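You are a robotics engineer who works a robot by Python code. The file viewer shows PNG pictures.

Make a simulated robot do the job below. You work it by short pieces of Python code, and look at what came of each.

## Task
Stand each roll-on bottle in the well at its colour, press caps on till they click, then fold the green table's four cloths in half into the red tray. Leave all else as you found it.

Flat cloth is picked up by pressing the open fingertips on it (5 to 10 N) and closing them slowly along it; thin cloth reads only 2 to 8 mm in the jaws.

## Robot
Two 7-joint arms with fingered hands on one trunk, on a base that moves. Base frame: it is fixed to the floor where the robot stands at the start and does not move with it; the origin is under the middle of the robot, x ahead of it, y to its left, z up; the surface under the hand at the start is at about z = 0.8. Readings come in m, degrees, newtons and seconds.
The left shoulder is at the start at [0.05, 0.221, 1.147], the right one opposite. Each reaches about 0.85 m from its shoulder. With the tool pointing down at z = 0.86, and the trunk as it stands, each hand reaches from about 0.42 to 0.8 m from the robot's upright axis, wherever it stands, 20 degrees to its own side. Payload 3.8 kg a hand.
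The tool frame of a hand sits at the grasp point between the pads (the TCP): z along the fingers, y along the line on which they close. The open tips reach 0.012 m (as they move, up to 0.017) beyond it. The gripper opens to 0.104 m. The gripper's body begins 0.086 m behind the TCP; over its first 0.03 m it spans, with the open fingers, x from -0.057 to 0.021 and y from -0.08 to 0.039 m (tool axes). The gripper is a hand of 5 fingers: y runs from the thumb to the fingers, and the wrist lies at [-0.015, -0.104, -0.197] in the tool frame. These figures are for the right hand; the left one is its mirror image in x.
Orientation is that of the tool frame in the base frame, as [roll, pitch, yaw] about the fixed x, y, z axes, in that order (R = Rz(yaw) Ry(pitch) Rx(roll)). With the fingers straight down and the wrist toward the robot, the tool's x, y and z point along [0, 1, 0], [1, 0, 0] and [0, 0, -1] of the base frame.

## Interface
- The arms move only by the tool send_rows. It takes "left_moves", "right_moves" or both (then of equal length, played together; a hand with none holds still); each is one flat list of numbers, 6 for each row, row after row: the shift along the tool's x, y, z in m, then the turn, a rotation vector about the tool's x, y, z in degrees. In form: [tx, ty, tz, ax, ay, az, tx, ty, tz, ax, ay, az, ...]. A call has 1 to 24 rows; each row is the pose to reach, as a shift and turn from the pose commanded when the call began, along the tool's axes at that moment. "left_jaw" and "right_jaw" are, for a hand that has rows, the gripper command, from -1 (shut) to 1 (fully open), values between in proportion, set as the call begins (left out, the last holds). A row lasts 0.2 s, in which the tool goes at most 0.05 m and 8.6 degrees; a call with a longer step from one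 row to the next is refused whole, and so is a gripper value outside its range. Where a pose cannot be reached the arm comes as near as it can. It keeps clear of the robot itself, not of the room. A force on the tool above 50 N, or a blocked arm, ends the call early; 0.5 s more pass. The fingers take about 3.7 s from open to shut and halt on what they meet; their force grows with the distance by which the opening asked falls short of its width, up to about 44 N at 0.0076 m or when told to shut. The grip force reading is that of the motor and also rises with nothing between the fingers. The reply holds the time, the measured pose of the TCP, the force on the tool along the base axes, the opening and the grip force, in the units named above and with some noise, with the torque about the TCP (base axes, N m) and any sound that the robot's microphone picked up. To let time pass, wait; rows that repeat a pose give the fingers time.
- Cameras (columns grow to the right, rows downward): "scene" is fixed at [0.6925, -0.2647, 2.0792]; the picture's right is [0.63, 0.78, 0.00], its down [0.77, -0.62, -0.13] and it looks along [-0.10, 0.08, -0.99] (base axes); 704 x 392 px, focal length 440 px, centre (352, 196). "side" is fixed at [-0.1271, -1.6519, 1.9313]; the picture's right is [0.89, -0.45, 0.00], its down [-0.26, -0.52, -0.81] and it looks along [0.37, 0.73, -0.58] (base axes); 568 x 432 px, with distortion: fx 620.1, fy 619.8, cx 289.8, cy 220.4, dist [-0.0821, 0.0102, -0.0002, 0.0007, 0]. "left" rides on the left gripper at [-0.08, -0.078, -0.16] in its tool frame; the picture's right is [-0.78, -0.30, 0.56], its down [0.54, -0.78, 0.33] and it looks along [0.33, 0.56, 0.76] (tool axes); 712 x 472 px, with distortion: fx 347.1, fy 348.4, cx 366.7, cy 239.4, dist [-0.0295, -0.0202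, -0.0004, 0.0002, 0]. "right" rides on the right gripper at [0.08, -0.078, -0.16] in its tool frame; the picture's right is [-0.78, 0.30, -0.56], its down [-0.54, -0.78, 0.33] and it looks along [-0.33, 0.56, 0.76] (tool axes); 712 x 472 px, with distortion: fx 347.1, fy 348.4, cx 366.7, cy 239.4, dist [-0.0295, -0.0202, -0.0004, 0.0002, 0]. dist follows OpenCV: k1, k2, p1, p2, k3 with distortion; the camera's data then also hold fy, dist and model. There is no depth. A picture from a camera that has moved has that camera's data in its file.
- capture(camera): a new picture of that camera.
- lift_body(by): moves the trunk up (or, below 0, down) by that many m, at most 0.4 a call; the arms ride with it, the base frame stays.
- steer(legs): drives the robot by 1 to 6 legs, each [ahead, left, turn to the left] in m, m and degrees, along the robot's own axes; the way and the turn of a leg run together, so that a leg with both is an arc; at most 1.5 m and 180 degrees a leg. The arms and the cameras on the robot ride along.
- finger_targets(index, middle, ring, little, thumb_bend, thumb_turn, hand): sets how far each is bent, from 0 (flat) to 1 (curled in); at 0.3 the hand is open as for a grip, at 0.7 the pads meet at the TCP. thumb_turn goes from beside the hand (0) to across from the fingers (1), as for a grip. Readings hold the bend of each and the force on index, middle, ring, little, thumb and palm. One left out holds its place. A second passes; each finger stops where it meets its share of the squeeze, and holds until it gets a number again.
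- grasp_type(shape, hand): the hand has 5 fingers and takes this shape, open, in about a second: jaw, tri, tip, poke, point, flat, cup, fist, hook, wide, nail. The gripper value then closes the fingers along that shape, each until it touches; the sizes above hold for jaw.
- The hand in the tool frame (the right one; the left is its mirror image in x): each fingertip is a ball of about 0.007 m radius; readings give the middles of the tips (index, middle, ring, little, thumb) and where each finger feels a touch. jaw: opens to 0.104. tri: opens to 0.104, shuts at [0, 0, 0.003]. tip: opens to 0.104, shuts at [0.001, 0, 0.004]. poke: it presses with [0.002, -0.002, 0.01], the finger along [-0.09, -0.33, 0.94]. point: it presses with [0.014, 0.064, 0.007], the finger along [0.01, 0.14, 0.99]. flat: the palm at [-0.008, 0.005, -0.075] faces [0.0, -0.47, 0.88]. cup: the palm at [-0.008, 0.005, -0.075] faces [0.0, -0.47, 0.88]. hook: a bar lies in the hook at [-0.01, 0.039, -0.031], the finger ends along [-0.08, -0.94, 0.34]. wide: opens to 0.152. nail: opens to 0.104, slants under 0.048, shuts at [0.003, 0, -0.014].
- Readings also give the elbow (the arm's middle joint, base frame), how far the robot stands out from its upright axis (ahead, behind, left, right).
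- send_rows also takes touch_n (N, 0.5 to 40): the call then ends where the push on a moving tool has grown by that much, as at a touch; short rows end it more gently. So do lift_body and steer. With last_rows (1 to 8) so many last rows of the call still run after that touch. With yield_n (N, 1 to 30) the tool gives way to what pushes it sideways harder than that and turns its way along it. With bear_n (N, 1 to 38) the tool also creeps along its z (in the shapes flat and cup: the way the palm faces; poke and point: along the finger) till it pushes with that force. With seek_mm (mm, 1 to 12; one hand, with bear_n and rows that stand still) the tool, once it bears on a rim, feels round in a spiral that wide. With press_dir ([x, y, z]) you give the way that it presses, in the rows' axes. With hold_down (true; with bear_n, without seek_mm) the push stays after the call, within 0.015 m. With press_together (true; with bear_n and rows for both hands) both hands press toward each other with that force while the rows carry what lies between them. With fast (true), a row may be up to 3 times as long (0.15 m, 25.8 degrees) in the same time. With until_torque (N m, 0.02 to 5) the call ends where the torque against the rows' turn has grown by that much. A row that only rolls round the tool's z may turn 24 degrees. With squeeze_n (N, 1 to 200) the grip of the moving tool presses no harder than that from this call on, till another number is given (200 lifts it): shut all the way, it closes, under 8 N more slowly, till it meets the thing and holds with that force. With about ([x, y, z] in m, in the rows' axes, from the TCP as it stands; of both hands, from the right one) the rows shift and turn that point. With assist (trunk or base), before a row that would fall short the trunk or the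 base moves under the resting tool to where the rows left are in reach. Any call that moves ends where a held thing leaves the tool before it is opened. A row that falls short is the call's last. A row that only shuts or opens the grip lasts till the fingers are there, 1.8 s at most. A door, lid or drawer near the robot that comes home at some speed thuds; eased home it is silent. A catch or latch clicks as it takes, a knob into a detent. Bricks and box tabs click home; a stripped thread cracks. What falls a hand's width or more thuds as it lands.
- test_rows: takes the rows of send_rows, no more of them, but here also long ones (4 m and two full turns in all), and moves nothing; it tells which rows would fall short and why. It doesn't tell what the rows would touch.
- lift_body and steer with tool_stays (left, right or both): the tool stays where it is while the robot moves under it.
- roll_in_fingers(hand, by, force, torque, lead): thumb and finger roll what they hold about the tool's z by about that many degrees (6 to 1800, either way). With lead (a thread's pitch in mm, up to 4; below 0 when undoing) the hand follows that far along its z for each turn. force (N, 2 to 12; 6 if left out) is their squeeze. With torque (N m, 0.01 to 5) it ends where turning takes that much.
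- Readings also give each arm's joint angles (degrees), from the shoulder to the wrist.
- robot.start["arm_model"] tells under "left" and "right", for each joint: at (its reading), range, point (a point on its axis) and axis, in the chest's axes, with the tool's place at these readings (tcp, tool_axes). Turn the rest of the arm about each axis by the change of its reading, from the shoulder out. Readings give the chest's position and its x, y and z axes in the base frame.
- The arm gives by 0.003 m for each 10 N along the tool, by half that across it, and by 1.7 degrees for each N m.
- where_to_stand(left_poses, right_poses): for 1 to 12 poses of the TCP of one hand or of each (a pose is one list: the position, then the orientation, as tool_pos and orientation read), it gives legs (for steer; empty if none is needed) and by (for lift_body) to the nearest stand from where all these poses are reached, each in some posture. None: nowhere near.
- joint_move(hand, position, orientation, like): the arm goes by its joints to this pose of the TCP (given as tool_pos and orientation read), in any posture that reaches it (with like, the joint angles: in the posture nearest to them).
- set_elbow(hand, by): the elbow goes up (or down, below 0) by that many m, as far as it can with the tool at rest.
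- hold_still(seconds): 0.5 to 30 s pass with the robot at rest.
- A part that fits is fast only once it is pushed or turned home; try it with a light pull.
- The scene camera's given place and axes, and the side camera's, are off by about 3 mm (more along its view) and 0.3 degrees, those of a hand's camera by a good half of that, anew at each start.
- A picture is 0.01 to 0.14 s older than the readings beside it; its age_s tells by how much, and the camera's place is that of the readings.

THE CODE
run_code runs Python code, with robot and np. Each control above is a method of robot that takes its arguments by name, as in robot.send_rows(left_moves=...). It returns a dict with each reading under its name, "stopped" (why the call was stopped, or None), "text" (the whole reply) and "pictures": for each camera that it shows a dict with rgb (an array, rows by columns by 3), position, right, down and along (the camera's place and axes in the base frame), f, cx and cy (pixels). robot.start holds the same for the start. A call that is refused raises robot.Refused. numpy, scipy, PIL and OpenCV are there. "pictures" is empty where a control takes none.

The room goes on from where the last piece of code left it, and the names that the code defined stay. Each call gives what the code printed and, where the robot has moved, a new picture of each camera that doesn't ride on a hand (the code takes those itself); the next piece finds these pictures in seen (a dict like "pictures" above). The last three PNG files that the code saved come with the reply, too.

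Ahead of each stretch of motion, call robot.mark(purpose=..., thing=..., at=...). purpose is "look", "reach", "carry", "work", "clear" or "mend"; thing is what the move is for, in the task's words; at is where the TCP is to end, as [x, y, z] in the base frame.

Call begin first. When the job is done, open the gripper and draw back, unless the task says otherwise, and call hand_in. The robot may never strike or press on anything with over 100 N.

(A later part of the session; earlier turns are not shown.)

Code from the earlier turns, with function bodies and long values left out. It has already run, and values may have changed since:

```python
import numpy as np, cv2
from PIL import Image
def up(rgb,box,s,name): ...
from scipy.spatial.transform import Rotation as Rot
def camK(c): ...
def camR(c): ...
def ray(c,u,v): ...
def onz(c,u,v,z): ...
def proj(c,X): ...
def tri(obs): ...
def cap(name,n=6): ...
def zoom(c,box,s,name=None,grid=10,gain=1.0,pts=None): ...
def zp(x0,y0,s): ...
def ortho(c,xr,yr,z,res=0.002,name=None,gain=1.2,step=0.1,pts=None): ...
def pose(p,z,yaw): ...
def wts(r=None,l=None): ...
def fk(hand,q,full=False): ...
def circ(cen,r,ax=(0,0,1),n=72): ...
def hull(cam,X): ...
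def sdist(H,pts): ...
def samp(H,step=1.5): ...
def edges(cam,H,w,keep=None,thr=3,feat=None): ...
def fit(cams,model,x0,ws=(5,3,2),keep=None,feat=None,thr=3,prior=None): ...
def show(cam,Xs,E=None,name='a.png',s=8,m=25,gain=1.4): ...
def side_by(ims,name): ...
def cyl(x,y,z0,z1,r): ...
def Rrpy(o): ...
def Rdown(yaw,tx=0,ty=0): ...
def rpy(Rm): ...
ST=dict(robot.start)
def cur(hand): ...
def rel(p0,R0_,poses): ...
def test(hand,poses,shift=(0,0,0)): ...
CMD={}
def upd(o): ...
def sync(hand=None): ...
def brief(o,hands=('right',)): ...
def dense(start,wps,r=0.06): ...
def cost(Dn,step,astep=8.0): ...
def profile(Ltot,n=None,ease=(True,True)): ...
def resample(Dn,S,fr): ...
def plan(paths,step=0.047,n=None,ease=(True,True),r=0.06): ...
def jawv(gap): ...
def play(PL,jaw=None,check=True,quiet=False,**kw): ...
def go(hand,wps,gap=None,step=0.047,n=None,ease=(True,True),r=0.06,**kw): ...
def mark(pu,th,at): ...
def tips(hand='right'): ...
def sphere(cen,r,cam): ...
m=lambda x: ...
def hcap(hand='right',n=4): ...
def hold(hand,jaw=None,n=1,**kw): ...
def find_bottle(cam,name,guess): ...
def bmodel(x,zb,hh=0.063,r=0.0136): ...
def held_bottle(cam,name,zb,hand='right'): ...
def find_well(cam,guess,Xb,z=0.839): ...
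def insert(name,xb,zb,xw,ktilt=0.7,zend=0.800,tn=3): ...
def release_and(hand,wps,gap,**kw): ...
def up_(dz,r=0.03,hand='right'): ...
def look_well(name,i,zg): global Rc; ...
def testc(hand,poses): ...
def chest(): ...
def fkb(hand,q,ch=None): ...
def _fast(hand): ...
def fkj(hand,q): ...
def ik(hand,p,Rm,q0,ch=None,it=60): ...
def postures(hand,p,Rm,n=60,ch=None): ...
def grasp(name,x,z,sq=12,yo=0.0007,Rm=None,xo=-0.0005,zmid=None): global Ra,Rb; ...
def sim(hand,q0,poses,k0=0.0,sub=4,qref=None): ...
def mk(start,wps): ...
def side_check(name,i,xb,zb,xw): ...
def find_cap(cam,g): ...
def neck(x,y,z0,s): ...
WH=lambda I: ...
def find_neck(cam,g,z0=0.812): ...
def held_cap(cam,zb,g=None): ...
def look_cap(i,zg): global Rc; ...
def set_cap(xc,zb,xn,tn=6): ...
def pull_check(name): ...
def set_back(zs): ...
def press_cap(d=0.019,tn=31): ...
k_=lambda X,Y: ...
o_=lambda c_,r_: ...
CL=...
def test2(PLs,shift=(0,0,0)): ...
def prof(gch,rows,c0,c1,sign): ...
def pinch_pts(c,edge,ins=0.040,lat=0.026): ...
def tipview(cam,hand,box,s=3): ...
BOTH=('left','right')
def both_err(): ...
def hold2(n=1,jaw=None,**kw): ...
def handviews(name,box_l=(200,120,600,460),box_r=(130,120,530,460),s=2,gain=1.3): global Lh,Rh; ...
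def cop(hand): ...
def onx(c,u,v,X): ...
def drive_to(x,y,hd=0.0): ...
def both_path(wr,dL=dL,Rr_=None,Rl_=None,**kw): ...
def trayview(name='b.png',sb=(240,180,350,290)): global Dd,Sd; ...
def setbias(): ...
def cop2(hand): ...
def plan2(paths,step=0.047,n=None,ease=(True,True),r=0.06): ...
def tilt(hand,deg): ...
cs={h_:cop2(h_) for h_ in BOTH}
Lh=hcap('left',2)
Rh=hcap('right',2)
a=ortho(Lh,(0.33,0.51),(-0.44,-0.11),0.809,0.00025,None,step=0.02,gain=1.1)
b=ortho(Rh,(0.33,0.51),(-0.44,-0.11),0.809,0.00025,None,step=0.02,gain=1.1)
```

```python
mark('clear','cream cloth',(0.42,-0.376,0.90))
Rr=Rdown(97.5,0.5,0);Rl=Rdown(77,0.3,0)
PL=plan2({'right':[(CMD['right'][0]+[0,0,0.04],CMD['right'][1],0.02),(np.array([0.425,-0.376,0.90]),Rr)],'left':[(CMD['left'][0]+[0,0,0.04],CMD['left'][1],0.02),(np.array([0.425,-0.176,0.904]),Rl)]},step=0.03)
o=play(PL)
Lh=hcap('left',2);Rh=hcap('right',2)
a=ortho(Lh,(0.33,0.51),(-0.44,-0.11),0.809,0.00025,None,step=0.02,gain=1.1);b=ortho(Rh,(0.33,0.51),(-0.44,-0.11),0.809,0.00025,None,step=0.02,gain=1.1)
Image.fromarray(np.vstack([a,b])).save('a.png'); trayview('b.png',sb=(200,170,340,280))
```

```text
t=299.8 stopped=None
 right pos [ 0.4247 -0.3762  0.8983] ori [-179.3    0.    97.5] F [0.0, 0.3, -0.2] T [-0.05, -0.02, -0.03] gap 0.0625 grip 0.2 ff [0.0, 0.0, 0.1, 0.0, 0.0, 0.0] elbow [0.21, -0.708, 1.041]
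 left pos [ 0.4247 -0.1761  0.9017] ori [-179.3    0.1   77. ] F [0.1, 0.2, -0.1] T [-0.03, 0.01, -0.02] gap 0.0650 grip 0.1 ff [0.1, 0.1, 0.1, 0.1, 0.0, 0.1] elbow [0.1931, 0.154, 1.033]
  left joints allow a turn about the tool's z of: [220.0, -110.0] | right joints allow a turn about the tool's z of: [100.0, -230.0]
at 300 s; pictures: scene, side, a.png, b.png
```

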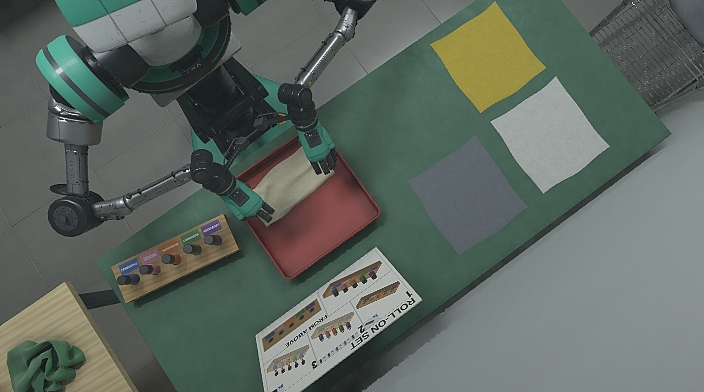

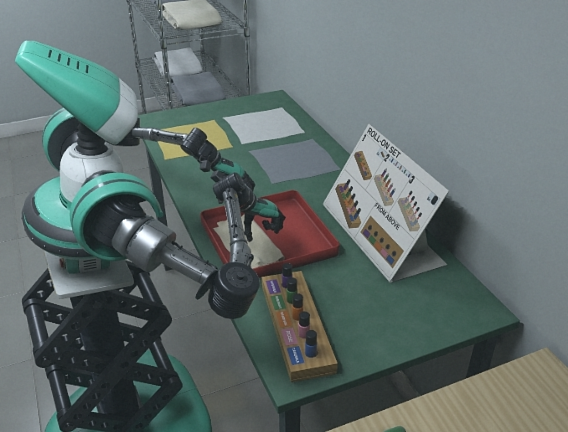

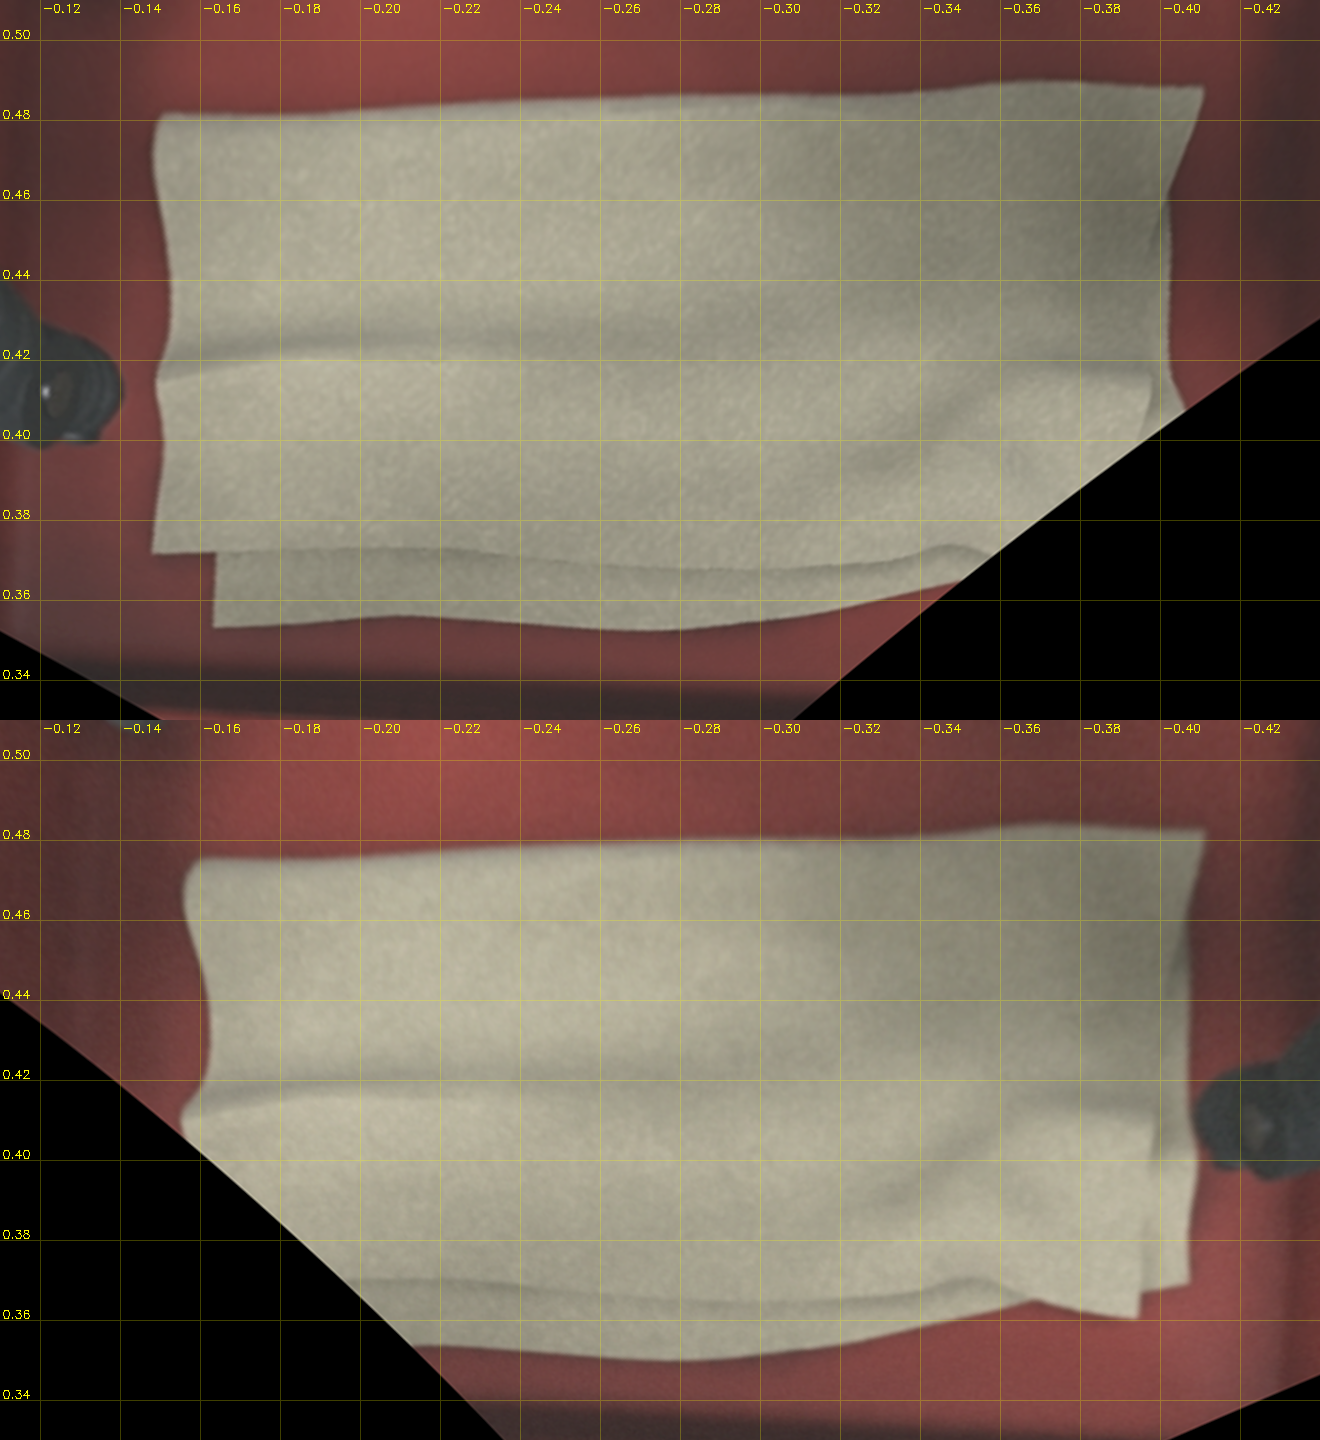

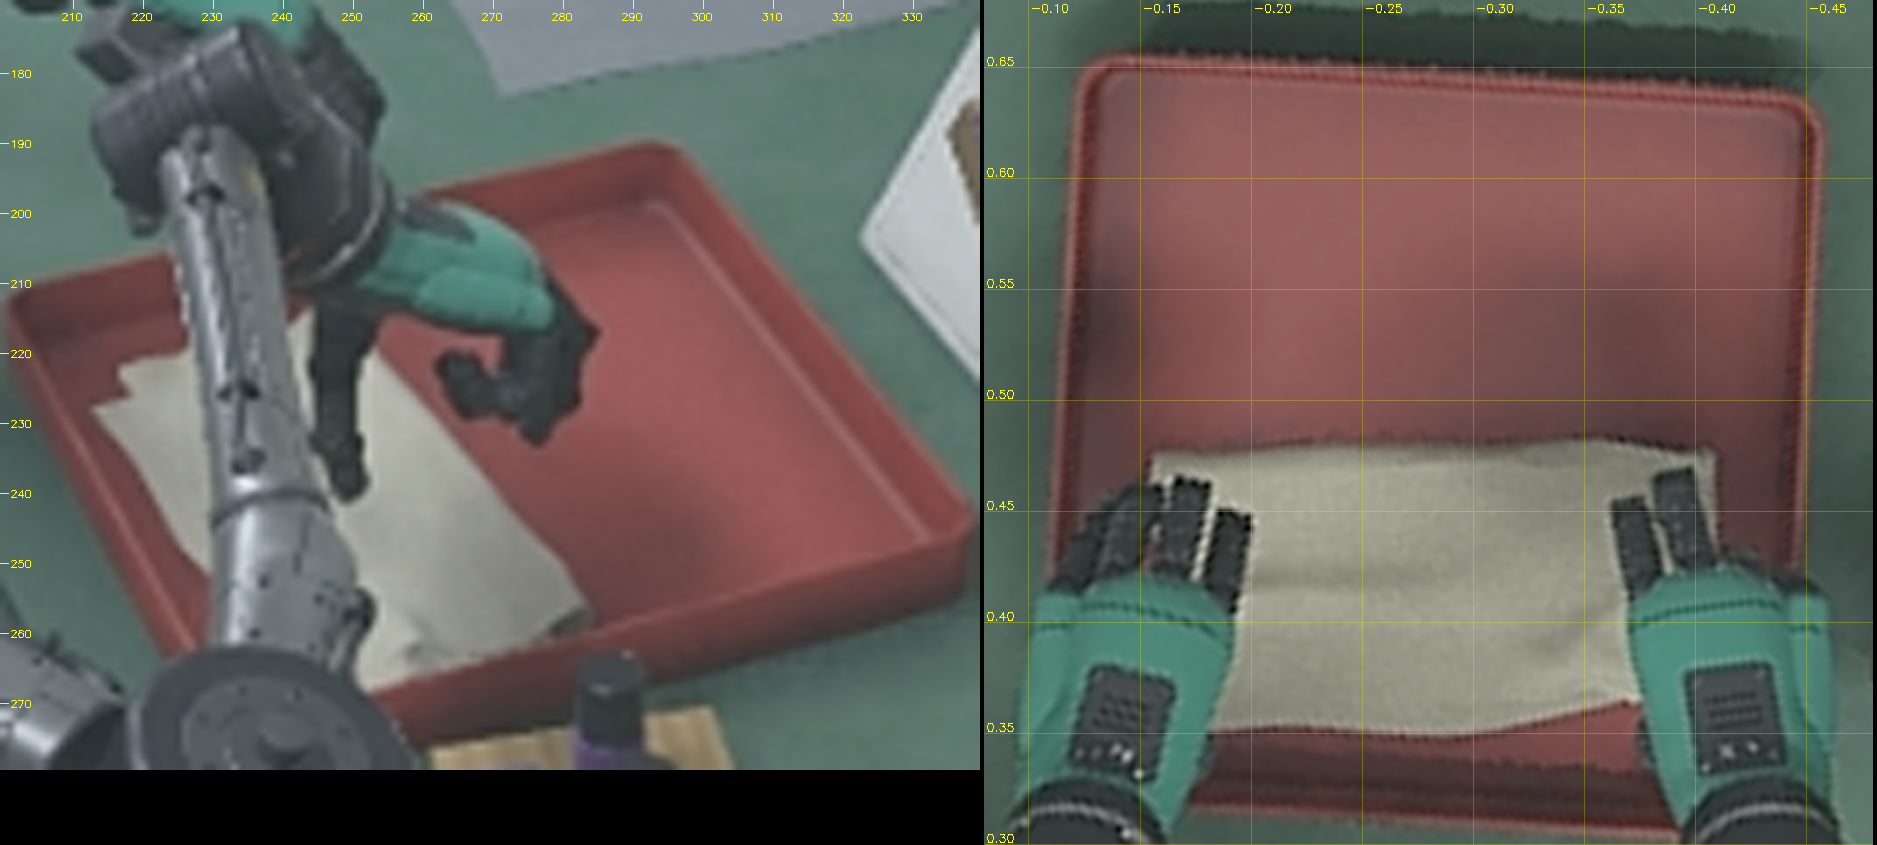

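```python
def mid_pts(c,lat=0.024):
    a_=(c['FR']+c['NR'])/2; b_=(c['FL']+c['NL'])/2; u=(b_-a_)/np.linalg.norm(b_-a_)
    return a_+u*lat,b_-u*lat,np.degrees(np.arctan2(u[1],u[0]))
for n_ in ('yellow','grey','white'): print(n_,mid_pts(CL[n_]))
pr,pl,yw=mid_pts(CL['yellow'])
mark('reach','yellow cloth',(pr[0],pr[1],0.81))
drive_to(-0.02,0.424)
Lh=hcap('left',3);Rh=hcap('right',3);Sd=cap('scene',3)
a=ortho(Lh,(0.32,0.66),(0.27,0.60),0.802,0.0005,None,step=0.05,gain=1.1);b=ortho(Rh,(0.32,0.66),(0.27,0.60),0.802,0.0005,None,step=0.05,gain=1.1)
side_by([a,b],'a.png')
```

```text
yellow (array([0.4779, 0.3331]), array([0.4937, 0.5345]), np.float64(85.50284838533224))
grey (array([0.7598, 0.0055]), array([0.7754, 0.2069]), np.float64(85.59426189930356))
white (array([0.7785, 0.3159]), array([0.7931, 0.5177]), np.float64(85.87523339385763))
t=304.5 stopped=None
 left pos [0.4254 0.536  0.9012] ori [-179.3    0.2   76.7] F [0.7, 0.2, 0.1] T [-0.02, 0.1, -0.02] gap 0.0650 grip 0.0 ff [0.0, 0.0, 0.1, 0.0, 0.0, 0.0] elbow [0.195, 0.8668, 1.033]
 right pos [0.4236 0.3359 0.8983] ori [-179.3    0.1   97.1] F [0.0, 0.4, -0.1] T [-0.05, -0.02, -0.03] gap 0.0625 grip 0.0 ff [0.0, 0.0, 0.1, 0.0, 0.1, 0.0] elbow [0.2062, 0.006, 1.041]
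[-0.0211, 0.4331, -0.2]
at 304 s; pictures: scene, side, a.png
```

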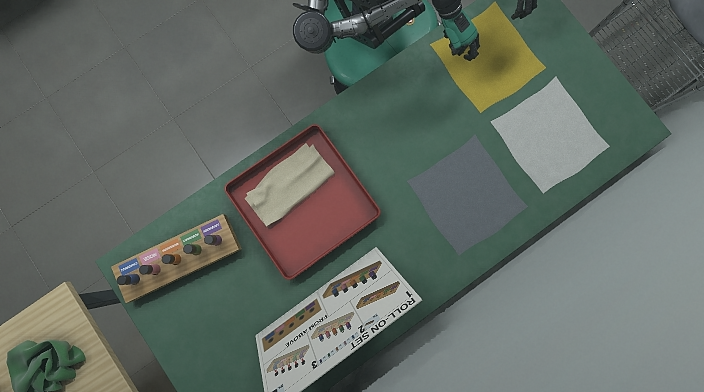

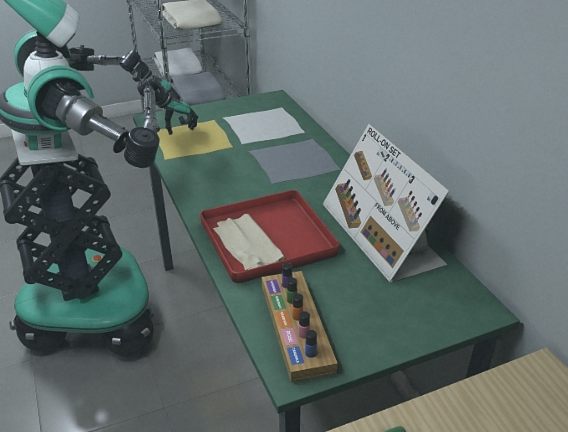

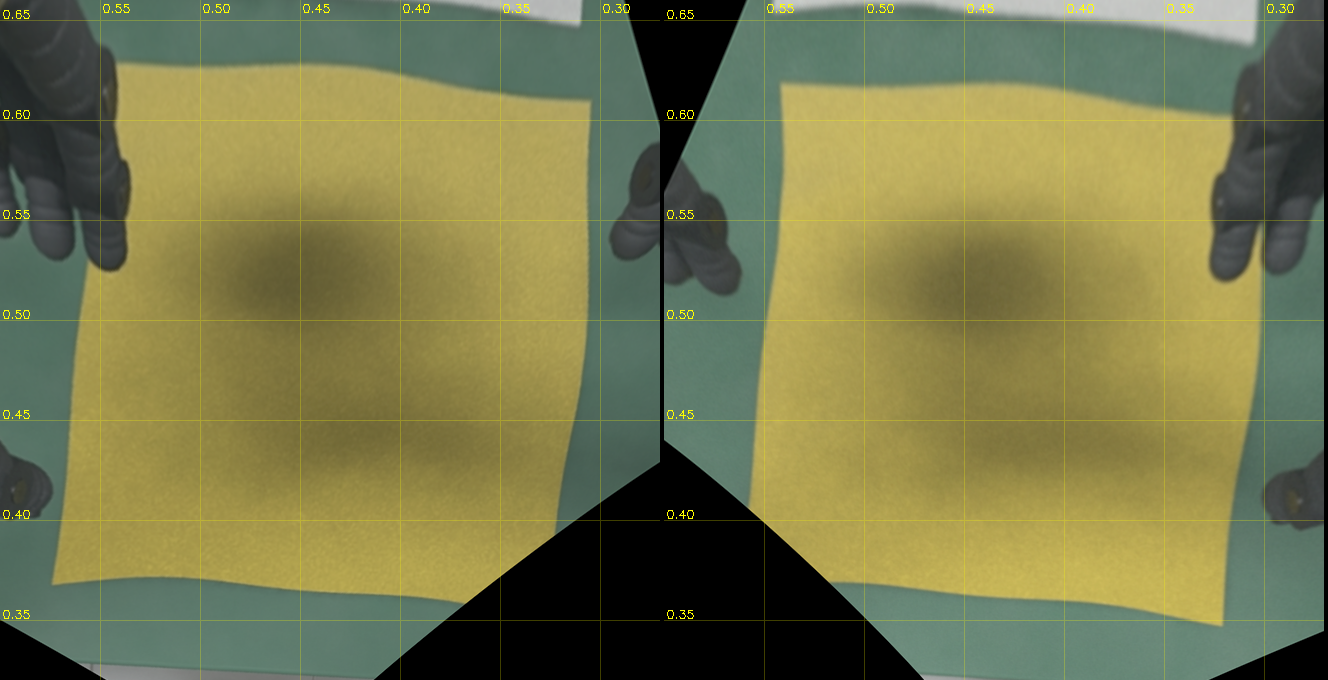

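```python
def land(pr,pl,Rr,Rl,zr=0.8135,zl=0.8175,gap=0.045,step=0.035):
    PL=plan2({'right':[(np.array([pr[0],pr[1],zr+0.035]),Rr,0.025),(np.array([pr[0],pr[1],zr]),Rr)],
              'left':[(np.array([pl[0],pl[1],zl+0.035]),Rl,0.025),(np.array([pl[0],pl[1],zl]),Rl)]},step=step)
    o=play(PL,jaw={h_:jawv(gap) for h_ in BOTH})
    if o is None or o['stopped']: return None
    setbias(); o=hold2(4,bear_n=7)
    cs={h_:cop2(h_) for h_ in BOTH}; print(cs); return cs
mark('reach','yellow cloth',(0.4775,0.329,0.81))
cs=land((0.4775,0.329),(0.497,0.535),Rdown(92,0.5,0),Rdown(78,0.2,0))
for h_ in BOTH: print(np.round(tips(h_)[[0,1,4]],4))
handviews('a.png')
```

```text
t=306.0 stopped=None
 right pos [0.4773 0.3286 0.8116] ori [-179.3   -0.2   92. ] F [-0.1, 0.3, 0.0] T [-0.04, -0.02, -0.02] gap 0.0445 grip 0.2 ff [0.0, 0.1, 0.0, 0.0, 0.0, 0.0] elbow [0.207, 0.0259, 1.009]
 left pos [0.496  0.5338 0.8149] ori [-179.5    0.3   78. ] F [0.5, 0.2, 0.4] T [-0.02, 0.07, -0.02] gap 0.0460 grip 0.1 ff [0.0, 0.0, 0.1, 0.0, 0.0, 0.0] elbow [0.205, 0.8369, 1.001]
  left joints allow a turn about the tool's z of: [200.0, -130.0] | right joints allow a turn about the tool's z of: [110.0, -210.0]
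t=307.3 stopped=None
 left pos [0.4963 0.5343 0.812 ] ori [-179.8   -0.1   78.1] F [0.6, 0.3, 7.8] T [0.04, -0.01, 0.0] gap 0.0455 grip 0.0 ff [0.1, 0.1, 0.0, 0.0, 0.0, 0.1] elbow [0.205, 0.8361, 0.999]
 right pos [0.4771 0.3281 0.8085] ori [-179.5   -0.2   92. ] F [0.8, -0.8, 7.7] T [-0.11, 0.05, -0.09] gap 0.0455 grip 0.1 ff [0.0, 0.0, 0.1, 0.0, 0.0, 0.1] elbow [0.2061, 0.027, 1.0069]
  left joints allow a turn about the tool's z of: [200.0, -130.0] | right joints allow a turn about the tool's z of: [120.0, -210.0]
{'left': (array([0.01  , 0.0088]), array([0.1, 0.1, 7.4])), 'right': (array([-0.0073, -0.0105]), array([ 0.9, -1.1,  7.7]))}
[[0.5239 0.5222 0.8082]
 [0.5264 0.5394 0.8075]
 [0.4656 0.5408 0.8093]]
[[0.5056 0.3381 0.8043]
 [0.5077 0.3201 0.804 ]
 [0.4469 0.3274 0.8064]]
at 307 s; pictures: scene, side, a.png
```

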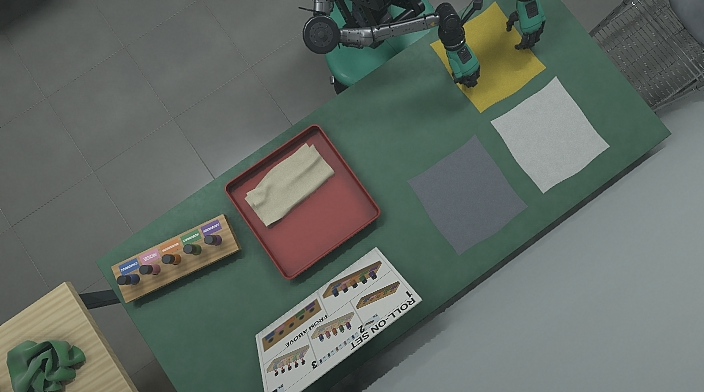

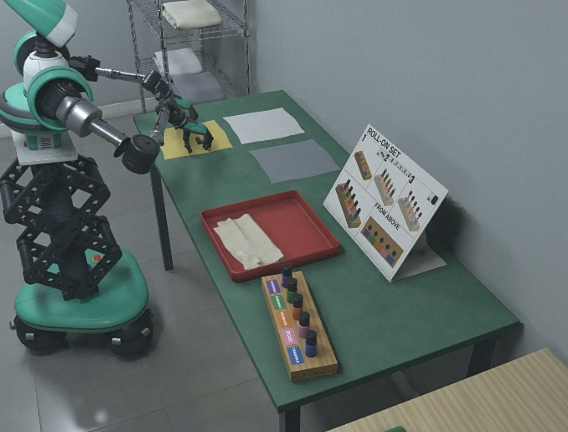

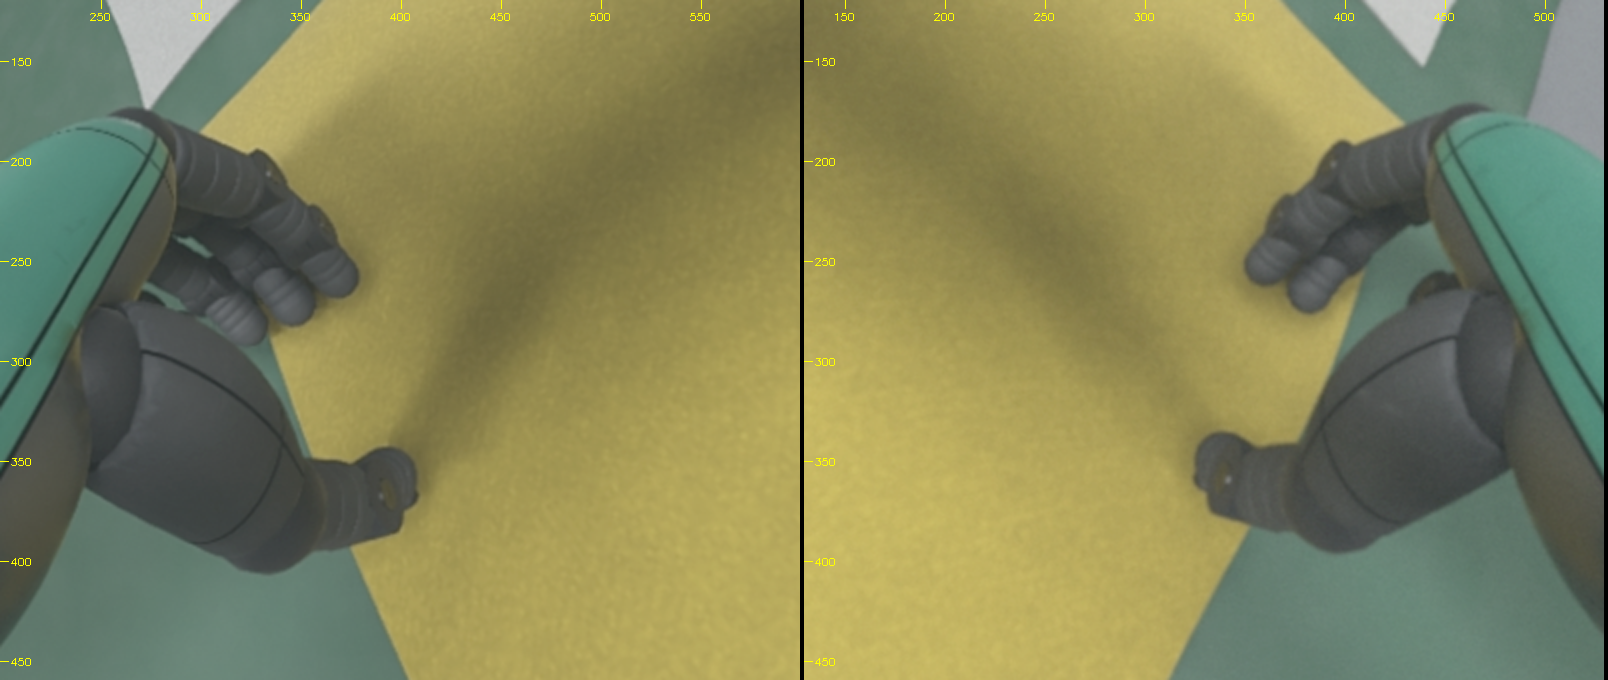

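```python
o=hold2(4,jaw=-1,bear_n=7,squeeze_n=12)
for h_ in BOTH: print(h_,cop2(h_),np.round(ST[h_+'_fingertips'],4)[[0,1,4]].tolist())
handviews('a.png'); Sd=cap('scene',3); ortho(Sd,(0.32,0.66),(0.27,0.60),0.802,0.0005,'b.png',step=0.05);
```

```text
t=309.7 stopped=stopped in row 1 (left hand): the held thing left the tool; the commanded pose is now the measured one
 left pos [0.4974 0.5344 0.8124] ori [179.9  -0.1  78.1] F [0.9, 0.1, 3.1] T [-0.05, 0.03, -0.03] gap 0.0160 grip 0.1 ff [0.0, 0.0, 0.0, 0.0, 0.0, 0.0] elbow [0.204, 0.8371, 0.999]
 right pos [0.4791 0.3283 0.8096] ori [-179.9   -0.4   92. ] F [0.8, 0.7, 0.9] T [-0.07, -0.05, -0.02] gap 0.0175 grip 0.0 ff [0.0, 0.0, 0.0, 0.1, 0.0, 0.1] elbow [0.2059, 0.0259, 1.0068]
  left joints allow a turn about the tool's z of: [200.0, -130.0] | right joints allow a turn about the tool's z of: [120.0, -210.0]
left (array([-0.0078,  0.0153]), array([ 0.4, -0.1,  2.7])) [[-0.0061, 0.0096, 0.0036], [0.0118, 0.0273, 0.0045], [-0.0005, -0.0125, 0.0038]]
right (array([-0.0386,  0.022 ]), array([0.9, 0.4, 0.9])) [[0.009, 0.0068, 0.0031], [-0.009, 0.0221, 0.0045], [-0.0005, -0.0203, 0.0028]]
at 310 s; pictures: scene, side, a.png, b.png
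```

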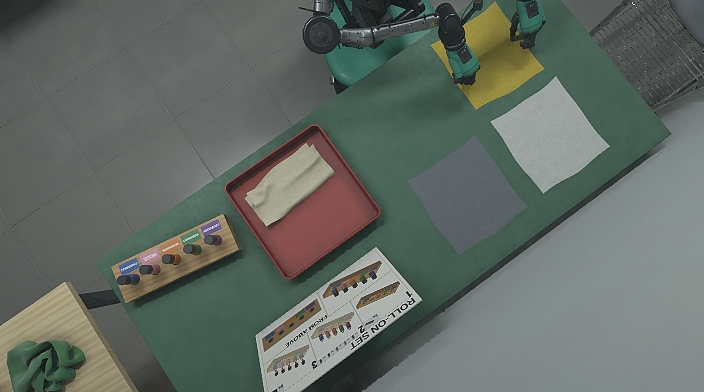

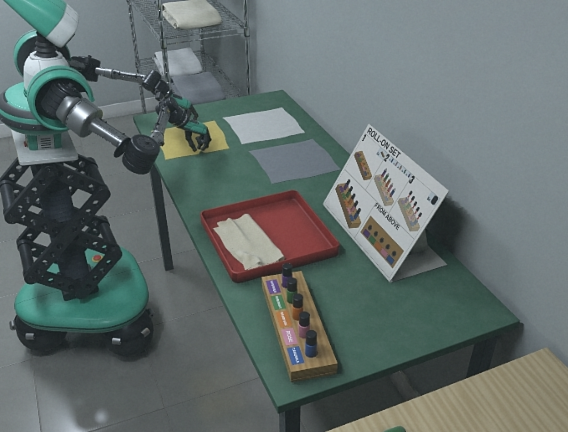

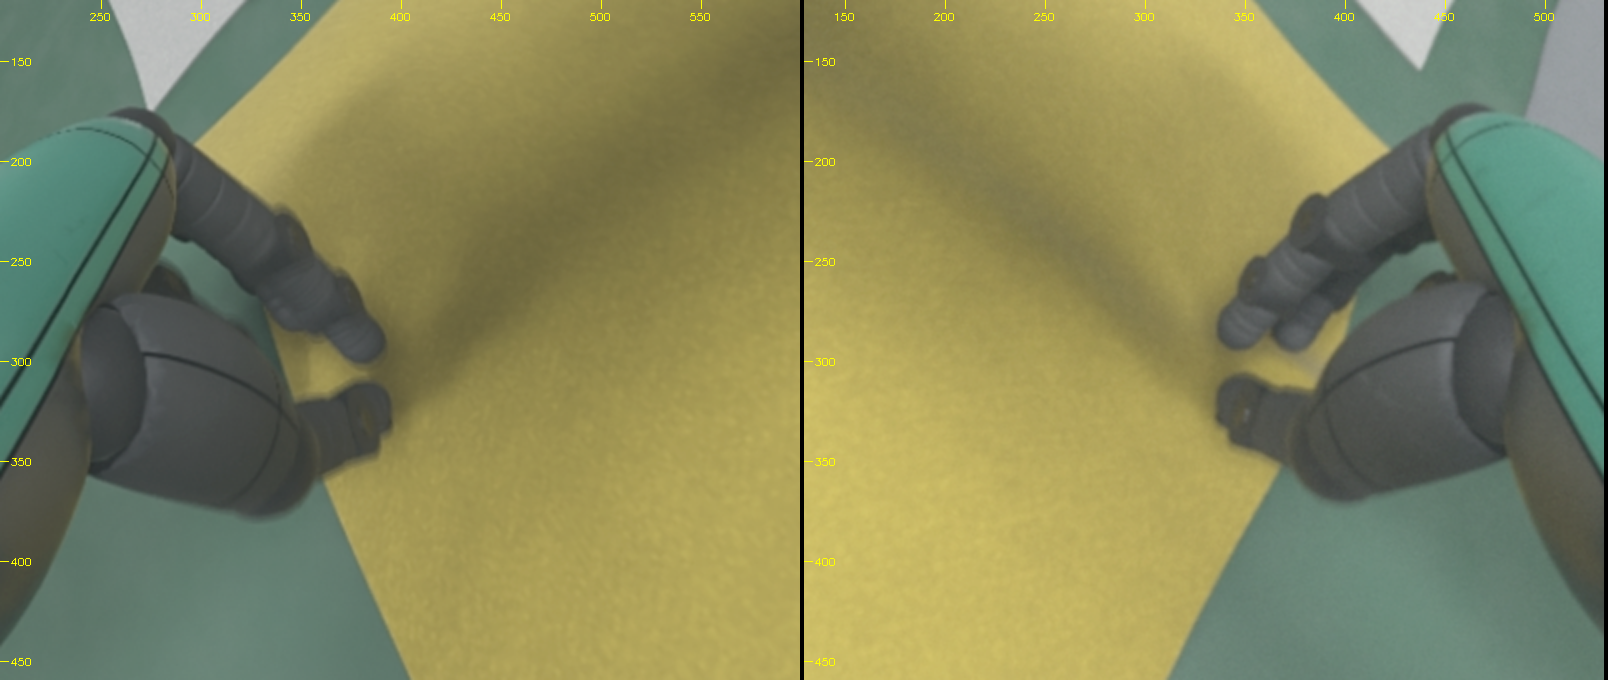

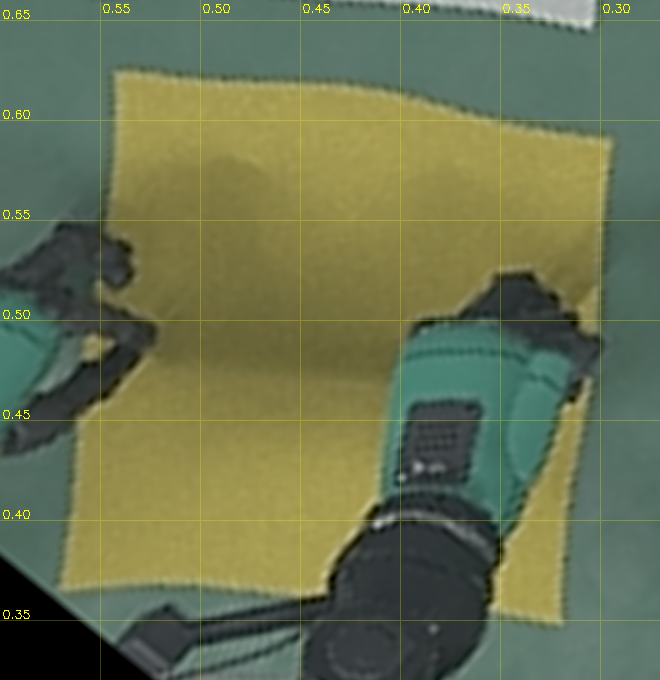

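```python
mark('mend','yellow cloth',(0.4775,0.329,0.825))
PL=plan2({'right':[(np.array([0.477,0.329,0.828]),Rdown(92,0.4,0))],'left':[(np.array([0.497,0.535,0.832]),Rdown(78,0.0,0))]},n=2)
PL={h_:PL[h_] for h_ in PL}
o=play(PL)
o=hold2(1,jaw=jawv(0.046),squeeze_n=200)
for h_ in BOTH: print(h_,np.round(ST[h_+'_fingertips'],4)[[0,1,4]].tolist())
Lh=hcap('left',3);Rh=hcap('right',3);Sd=cap('scene',3)
a=ortho(Lh,(0.32,0.66),(0.27,0.60),0.805,0.00055,None,step=0.05,gain=1.1);b=ortho(Rh,(0.32,0.66),(0.27,0.60),0.802,0.00055,None,step=0.05,gain=1.1)
side_by([a,b,ortho(Sd,(0.32,0.66),(0.27,0.60),0.802,0.00055,None,step=0.05)],'a.png')
```

```text
t=311.1 stopped=None
 right pos [0.4769 0.3284 0.8268] ori [-179.4    0.1   92. ] F [0.0, 0.5, 0.0] T [-0.04, -0.01, -0.03] gap 0.0000 grip 12.7 ff [0.0, 0.1, 0.0, 0.0, 0.1, 0.0] elbow [0.2089, 0.026, 1.0122]
 left pos [0.4972 0.535  0.8307] ori [-179.9   -0.1   78. ] F [0.5, 0.2, 0.2] T [-0.02, 0.07, -0.03] gap 0.0000 grip 0.1 ff [0.1, 0.0, 0.0, 0.1, 0.0, 0.0] elbow [0.2072, 0.838, 1.0038]
  left joints allow a turn about the tool's z of: [200.0, -130.0] | right joints allow a turn about the tool's z of: [110.0, -220.0]
t=312.4 stopped=None
 left pos [0.4972 0.5351 0.8305] ori [-179.9   -0.1   78. ] F [0.2, 0.3, 0.2] T [-0.04, 0.04, -0.03] gap 0.0428 grip 0.0 ff [0.0, 0.0, 0.0, 0.0, 0.0, 0.0] elbow [0.2072, 0.838, 1.0038]
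 right pos [0.4772 0.3286 0.827 ] ori [-179.4    0.    92. ] F [0.0, 0.5, -0.2] T [-0.05, -0.03, -0.04] gap 0.0460 grip 0.1 ff [0.1, 0.0, 0.1, 0.0, 0.0, 0.1] elbow [0.21, 0.0259, 1.012]
  left joints allow a turn about the tool's z of: [200.0, -130.0] | right joints allow a turn about the tool's z of: [110.0, -220.0]
left [[-0.0062, 0.03, 0.0035], [0.0105, 0.0305, 0.0038], [-0.0001, -0.0315, 0.0032]]
right [[0.0087, 0.0298, 0.0043], [-0.0086, 0.0303, 0.0033], [0.0001, -0.0309, 0.0029]]
at 312 s; pictures: scene, side, a.png
```

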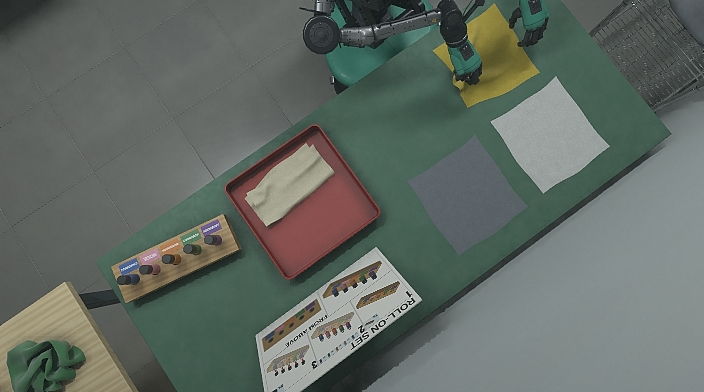

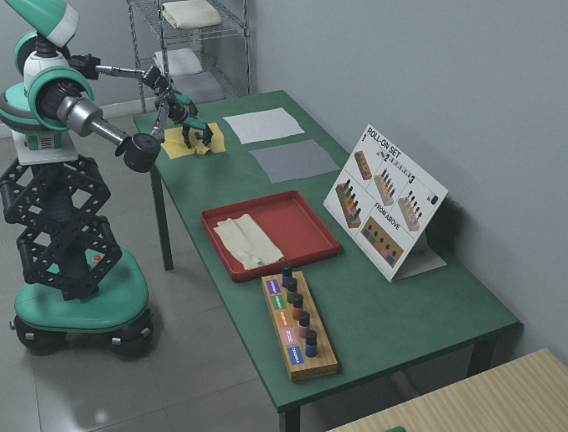

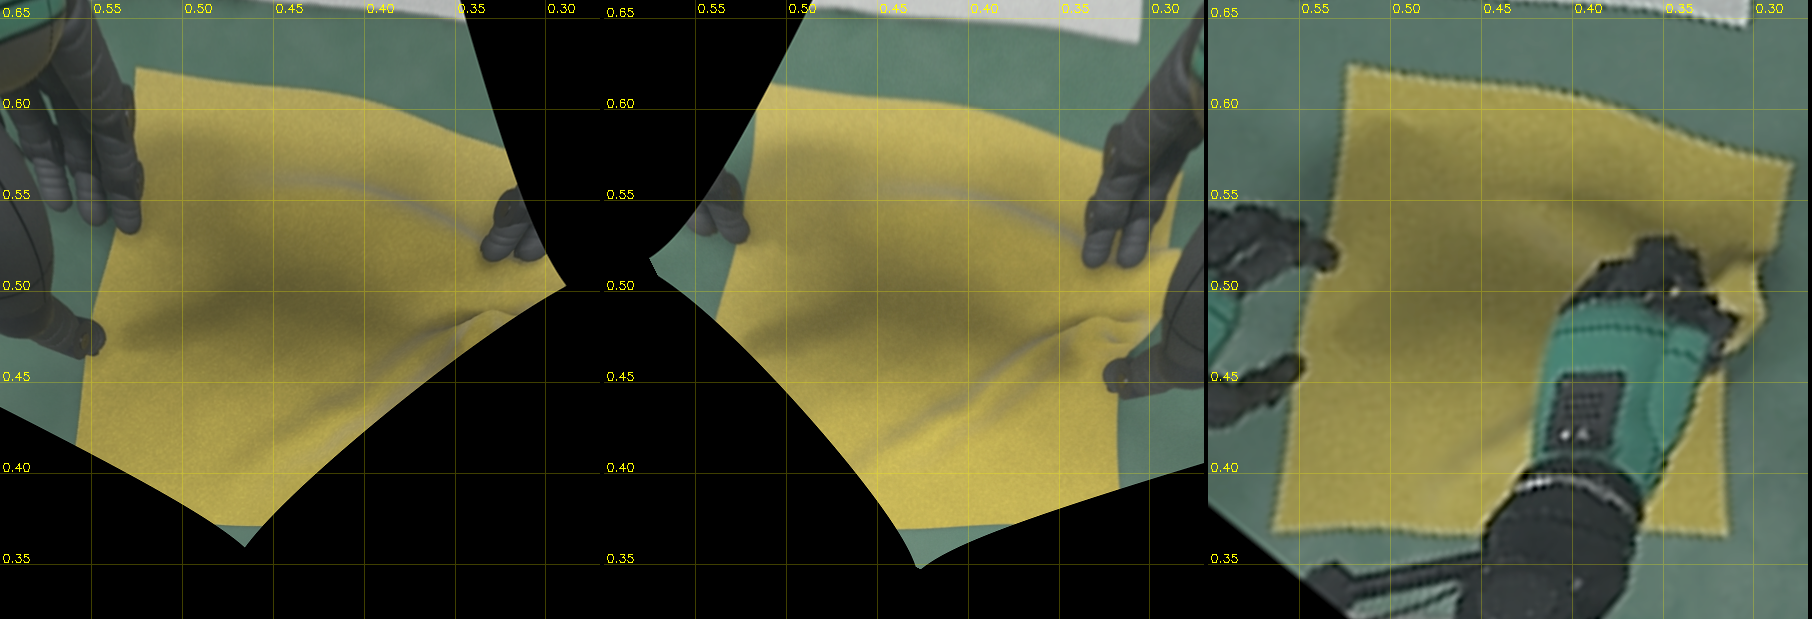

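```python
Dd=cap('side',3)
side_by([zoom(Rh,(150,120,520,460),2.6,gain=1.1,grid=50),zoom(Dd,(155,115,235,170),11,gain=1.2)],'a.png')
side_by([zoom(Lh,(250,0,712,460),2,gain=1.1,grid=50),ortho(Sd,(0.34,0.64),(0.26,0.58),0.802,0.00035,None,step=0.02)],'b.png')
```

```text
at 312 s; pictures: a.png, b.png
```

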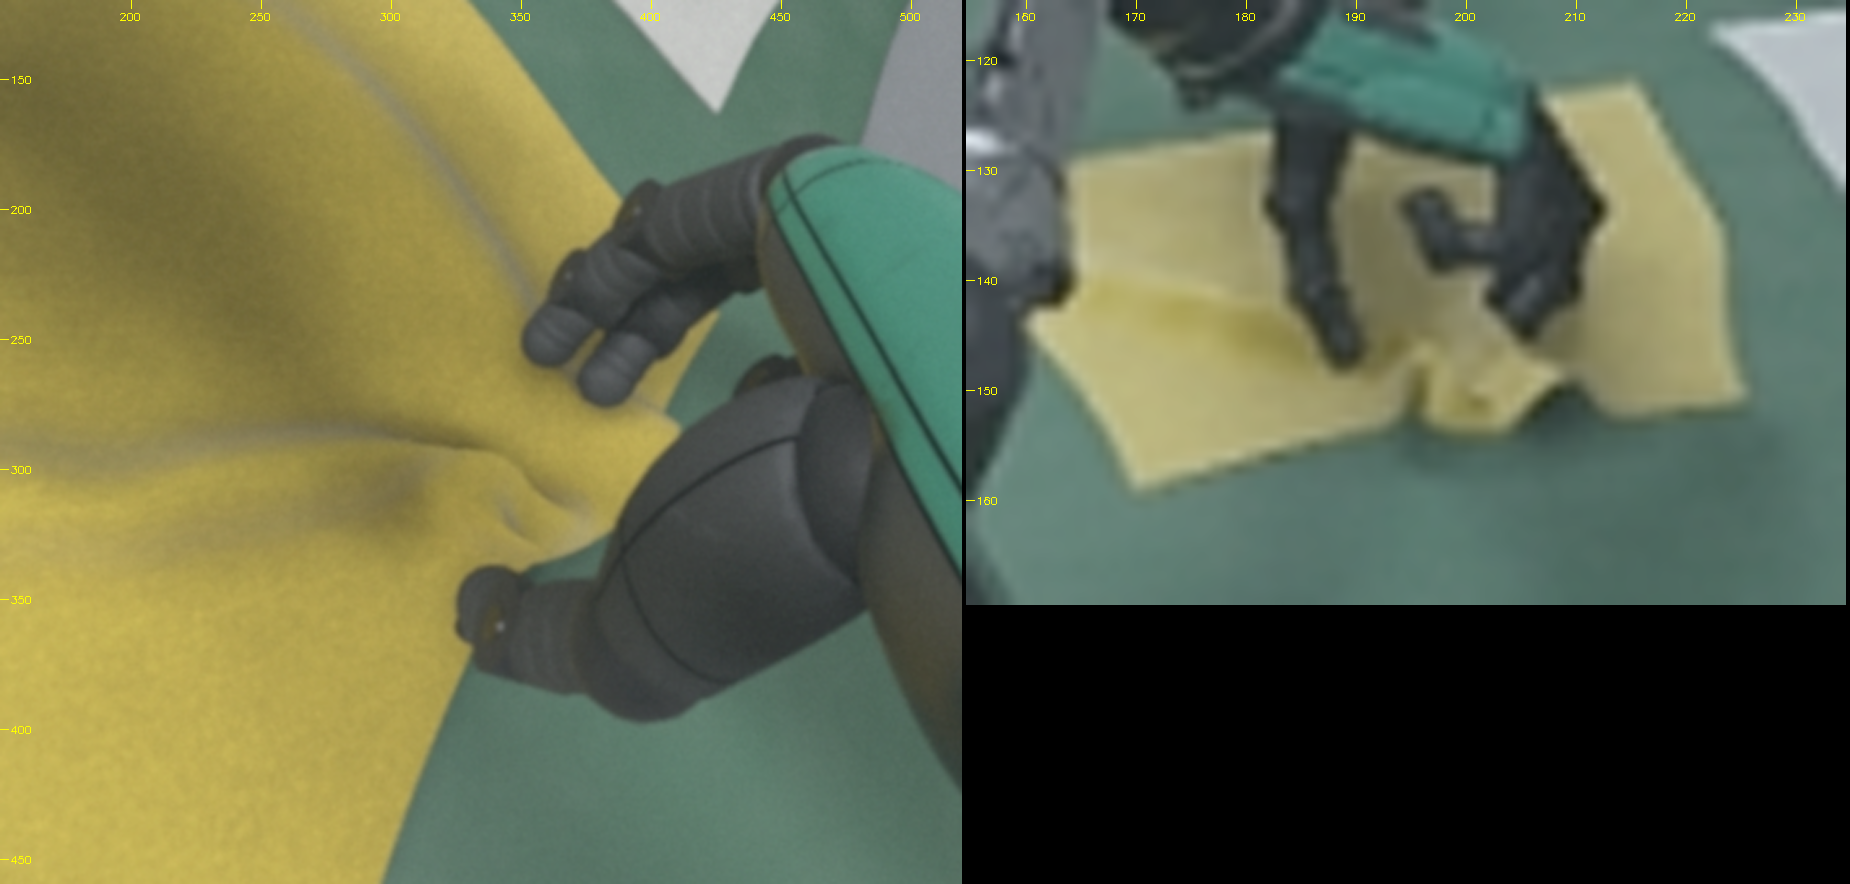

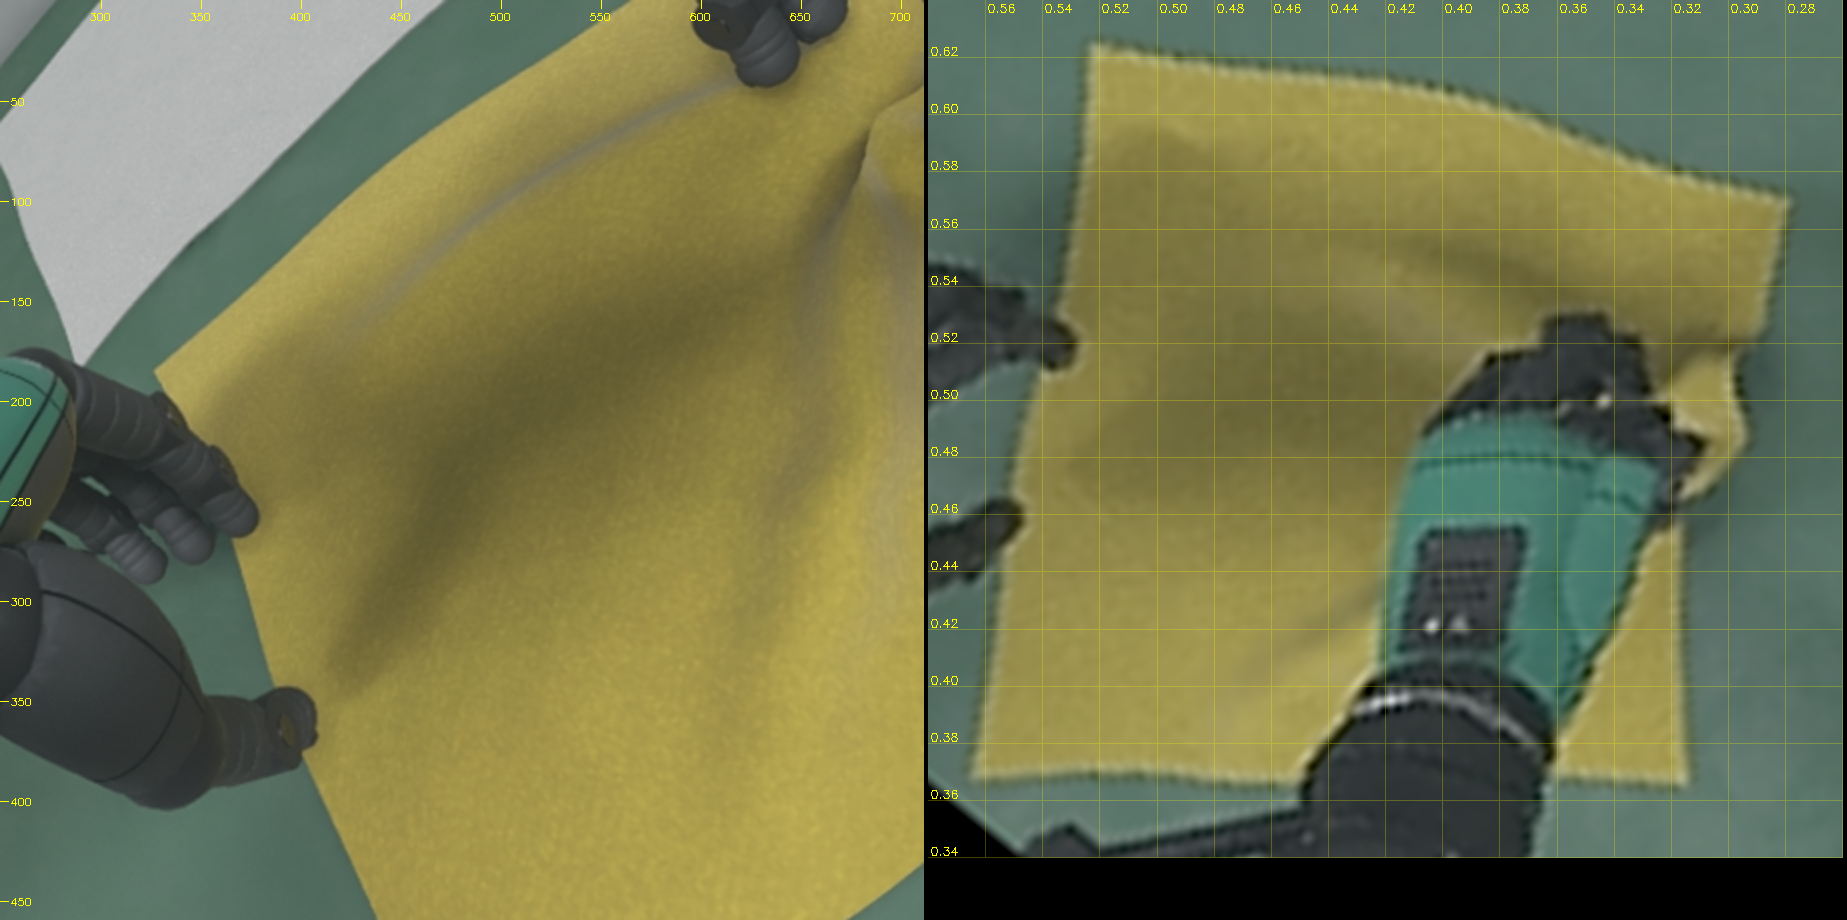

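```python
mark('mend','yellow cloth',(0.476,0.335,0.81))
Rr=Rdown(96,0.8,0);Rl=Rdown(76,0.0,0)
PL=plan2({'right':[(np.array([0.476,0.335,0.826]),Rr,0.005),(np.array([0.476,0.335,0.8135]),Rr)],
          'left':[(np.array([0.495,0.522,0.828]),Rl,0.005),(np.array([0.495,0.522,0.8165]),Rl)]},step=0.012)
o=play(PL,jaw={'right':jawv(0.034),'left':jawv(0.046)})
setbias(); o=hold2(4,bear_n=7)
cs={h_:cop2(h_) for h_ in BOTH}; print(cs)
for h_ in BOTH: print(np.round(tips(h_)[[0,1,4]],4).tolist())
handviews('a.png')
```

```text
t=313.6 stopped=None
 right pos [0.4763 0.3351 0.8127] ori [-179.4    0.    95.7] F [0.1, 0.3, -0.1] T [-0.03, 0.0, -0.02] gap 0.0340 grip 0.1 ff [0.0, 0.1, 0.0, 0.0, 0.0, 0.1] elbow [0.207, 0.0269, 1.008]
 left pos [0.4954 0.5223 0.815 ] ori [-179.9   -0.1   75.9] F [0.4, 0.1, 0.2] T [0.0, 0.06, -0.02] gap 0.0430 grip 0.1 ff [0.0, 0.0, 0.1, 0.1, 0.1, 0.1] elbow [0.209, 0.831, 0.997]
  left joints allow a turn about the tool's z of: [200.0, -130.0] | right joints allow a turn about the tool's z of: [120.0, -210.0]
t=314.9 stopped=None
 left pos [0.4951 0.5222 0.812 ] ori [179.8  -0.1  76. ] F [1.0, 1.0, 5.1] T [-0.03, -0.06, -0.04] gap 0.0467 grip 0.0 ff [0.0, 0.0, 0.0, 0.0, 0.1, 0.0] elbow [0.208, 0.8299, 0.9952]
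 right pos [0.4761 0.3351 0.8081] ori [-179.1    0.    95.7] F [0.5, -0.2, 7.5] T [-0.07, 0.02, -0.03] gap 0.0345 grip 0.0 ff [0.1, 0.0, 0.1, 0.0, 0.0, 0.0] elbow [0.207, 0.028, 1.0061]
  left joints allow a turn about the tool's z of: [200.0, -70.0] | right joints allow a turn about the tool's z of: [120.0, -210.0]
{'left': (array([-0.0021,  0.0245]), array([0.6, 0.9, 4.9])), 'right': (array([-0.0043, -0.0036]), array([ 0.4, -0.5,  7.6]))}
[[0.5227, 0.5089, 0.8086], [0.5272, 0.525, 0.8083], [0.4655, 0.5303, 0.8106]]
[[0.4988, 0.345, 0.8034], [0.5013, 0.3281, 0.8049], [0.451, 0.3325, 0.8054]]
at 315 s; pictures: scene, side, a.png
```

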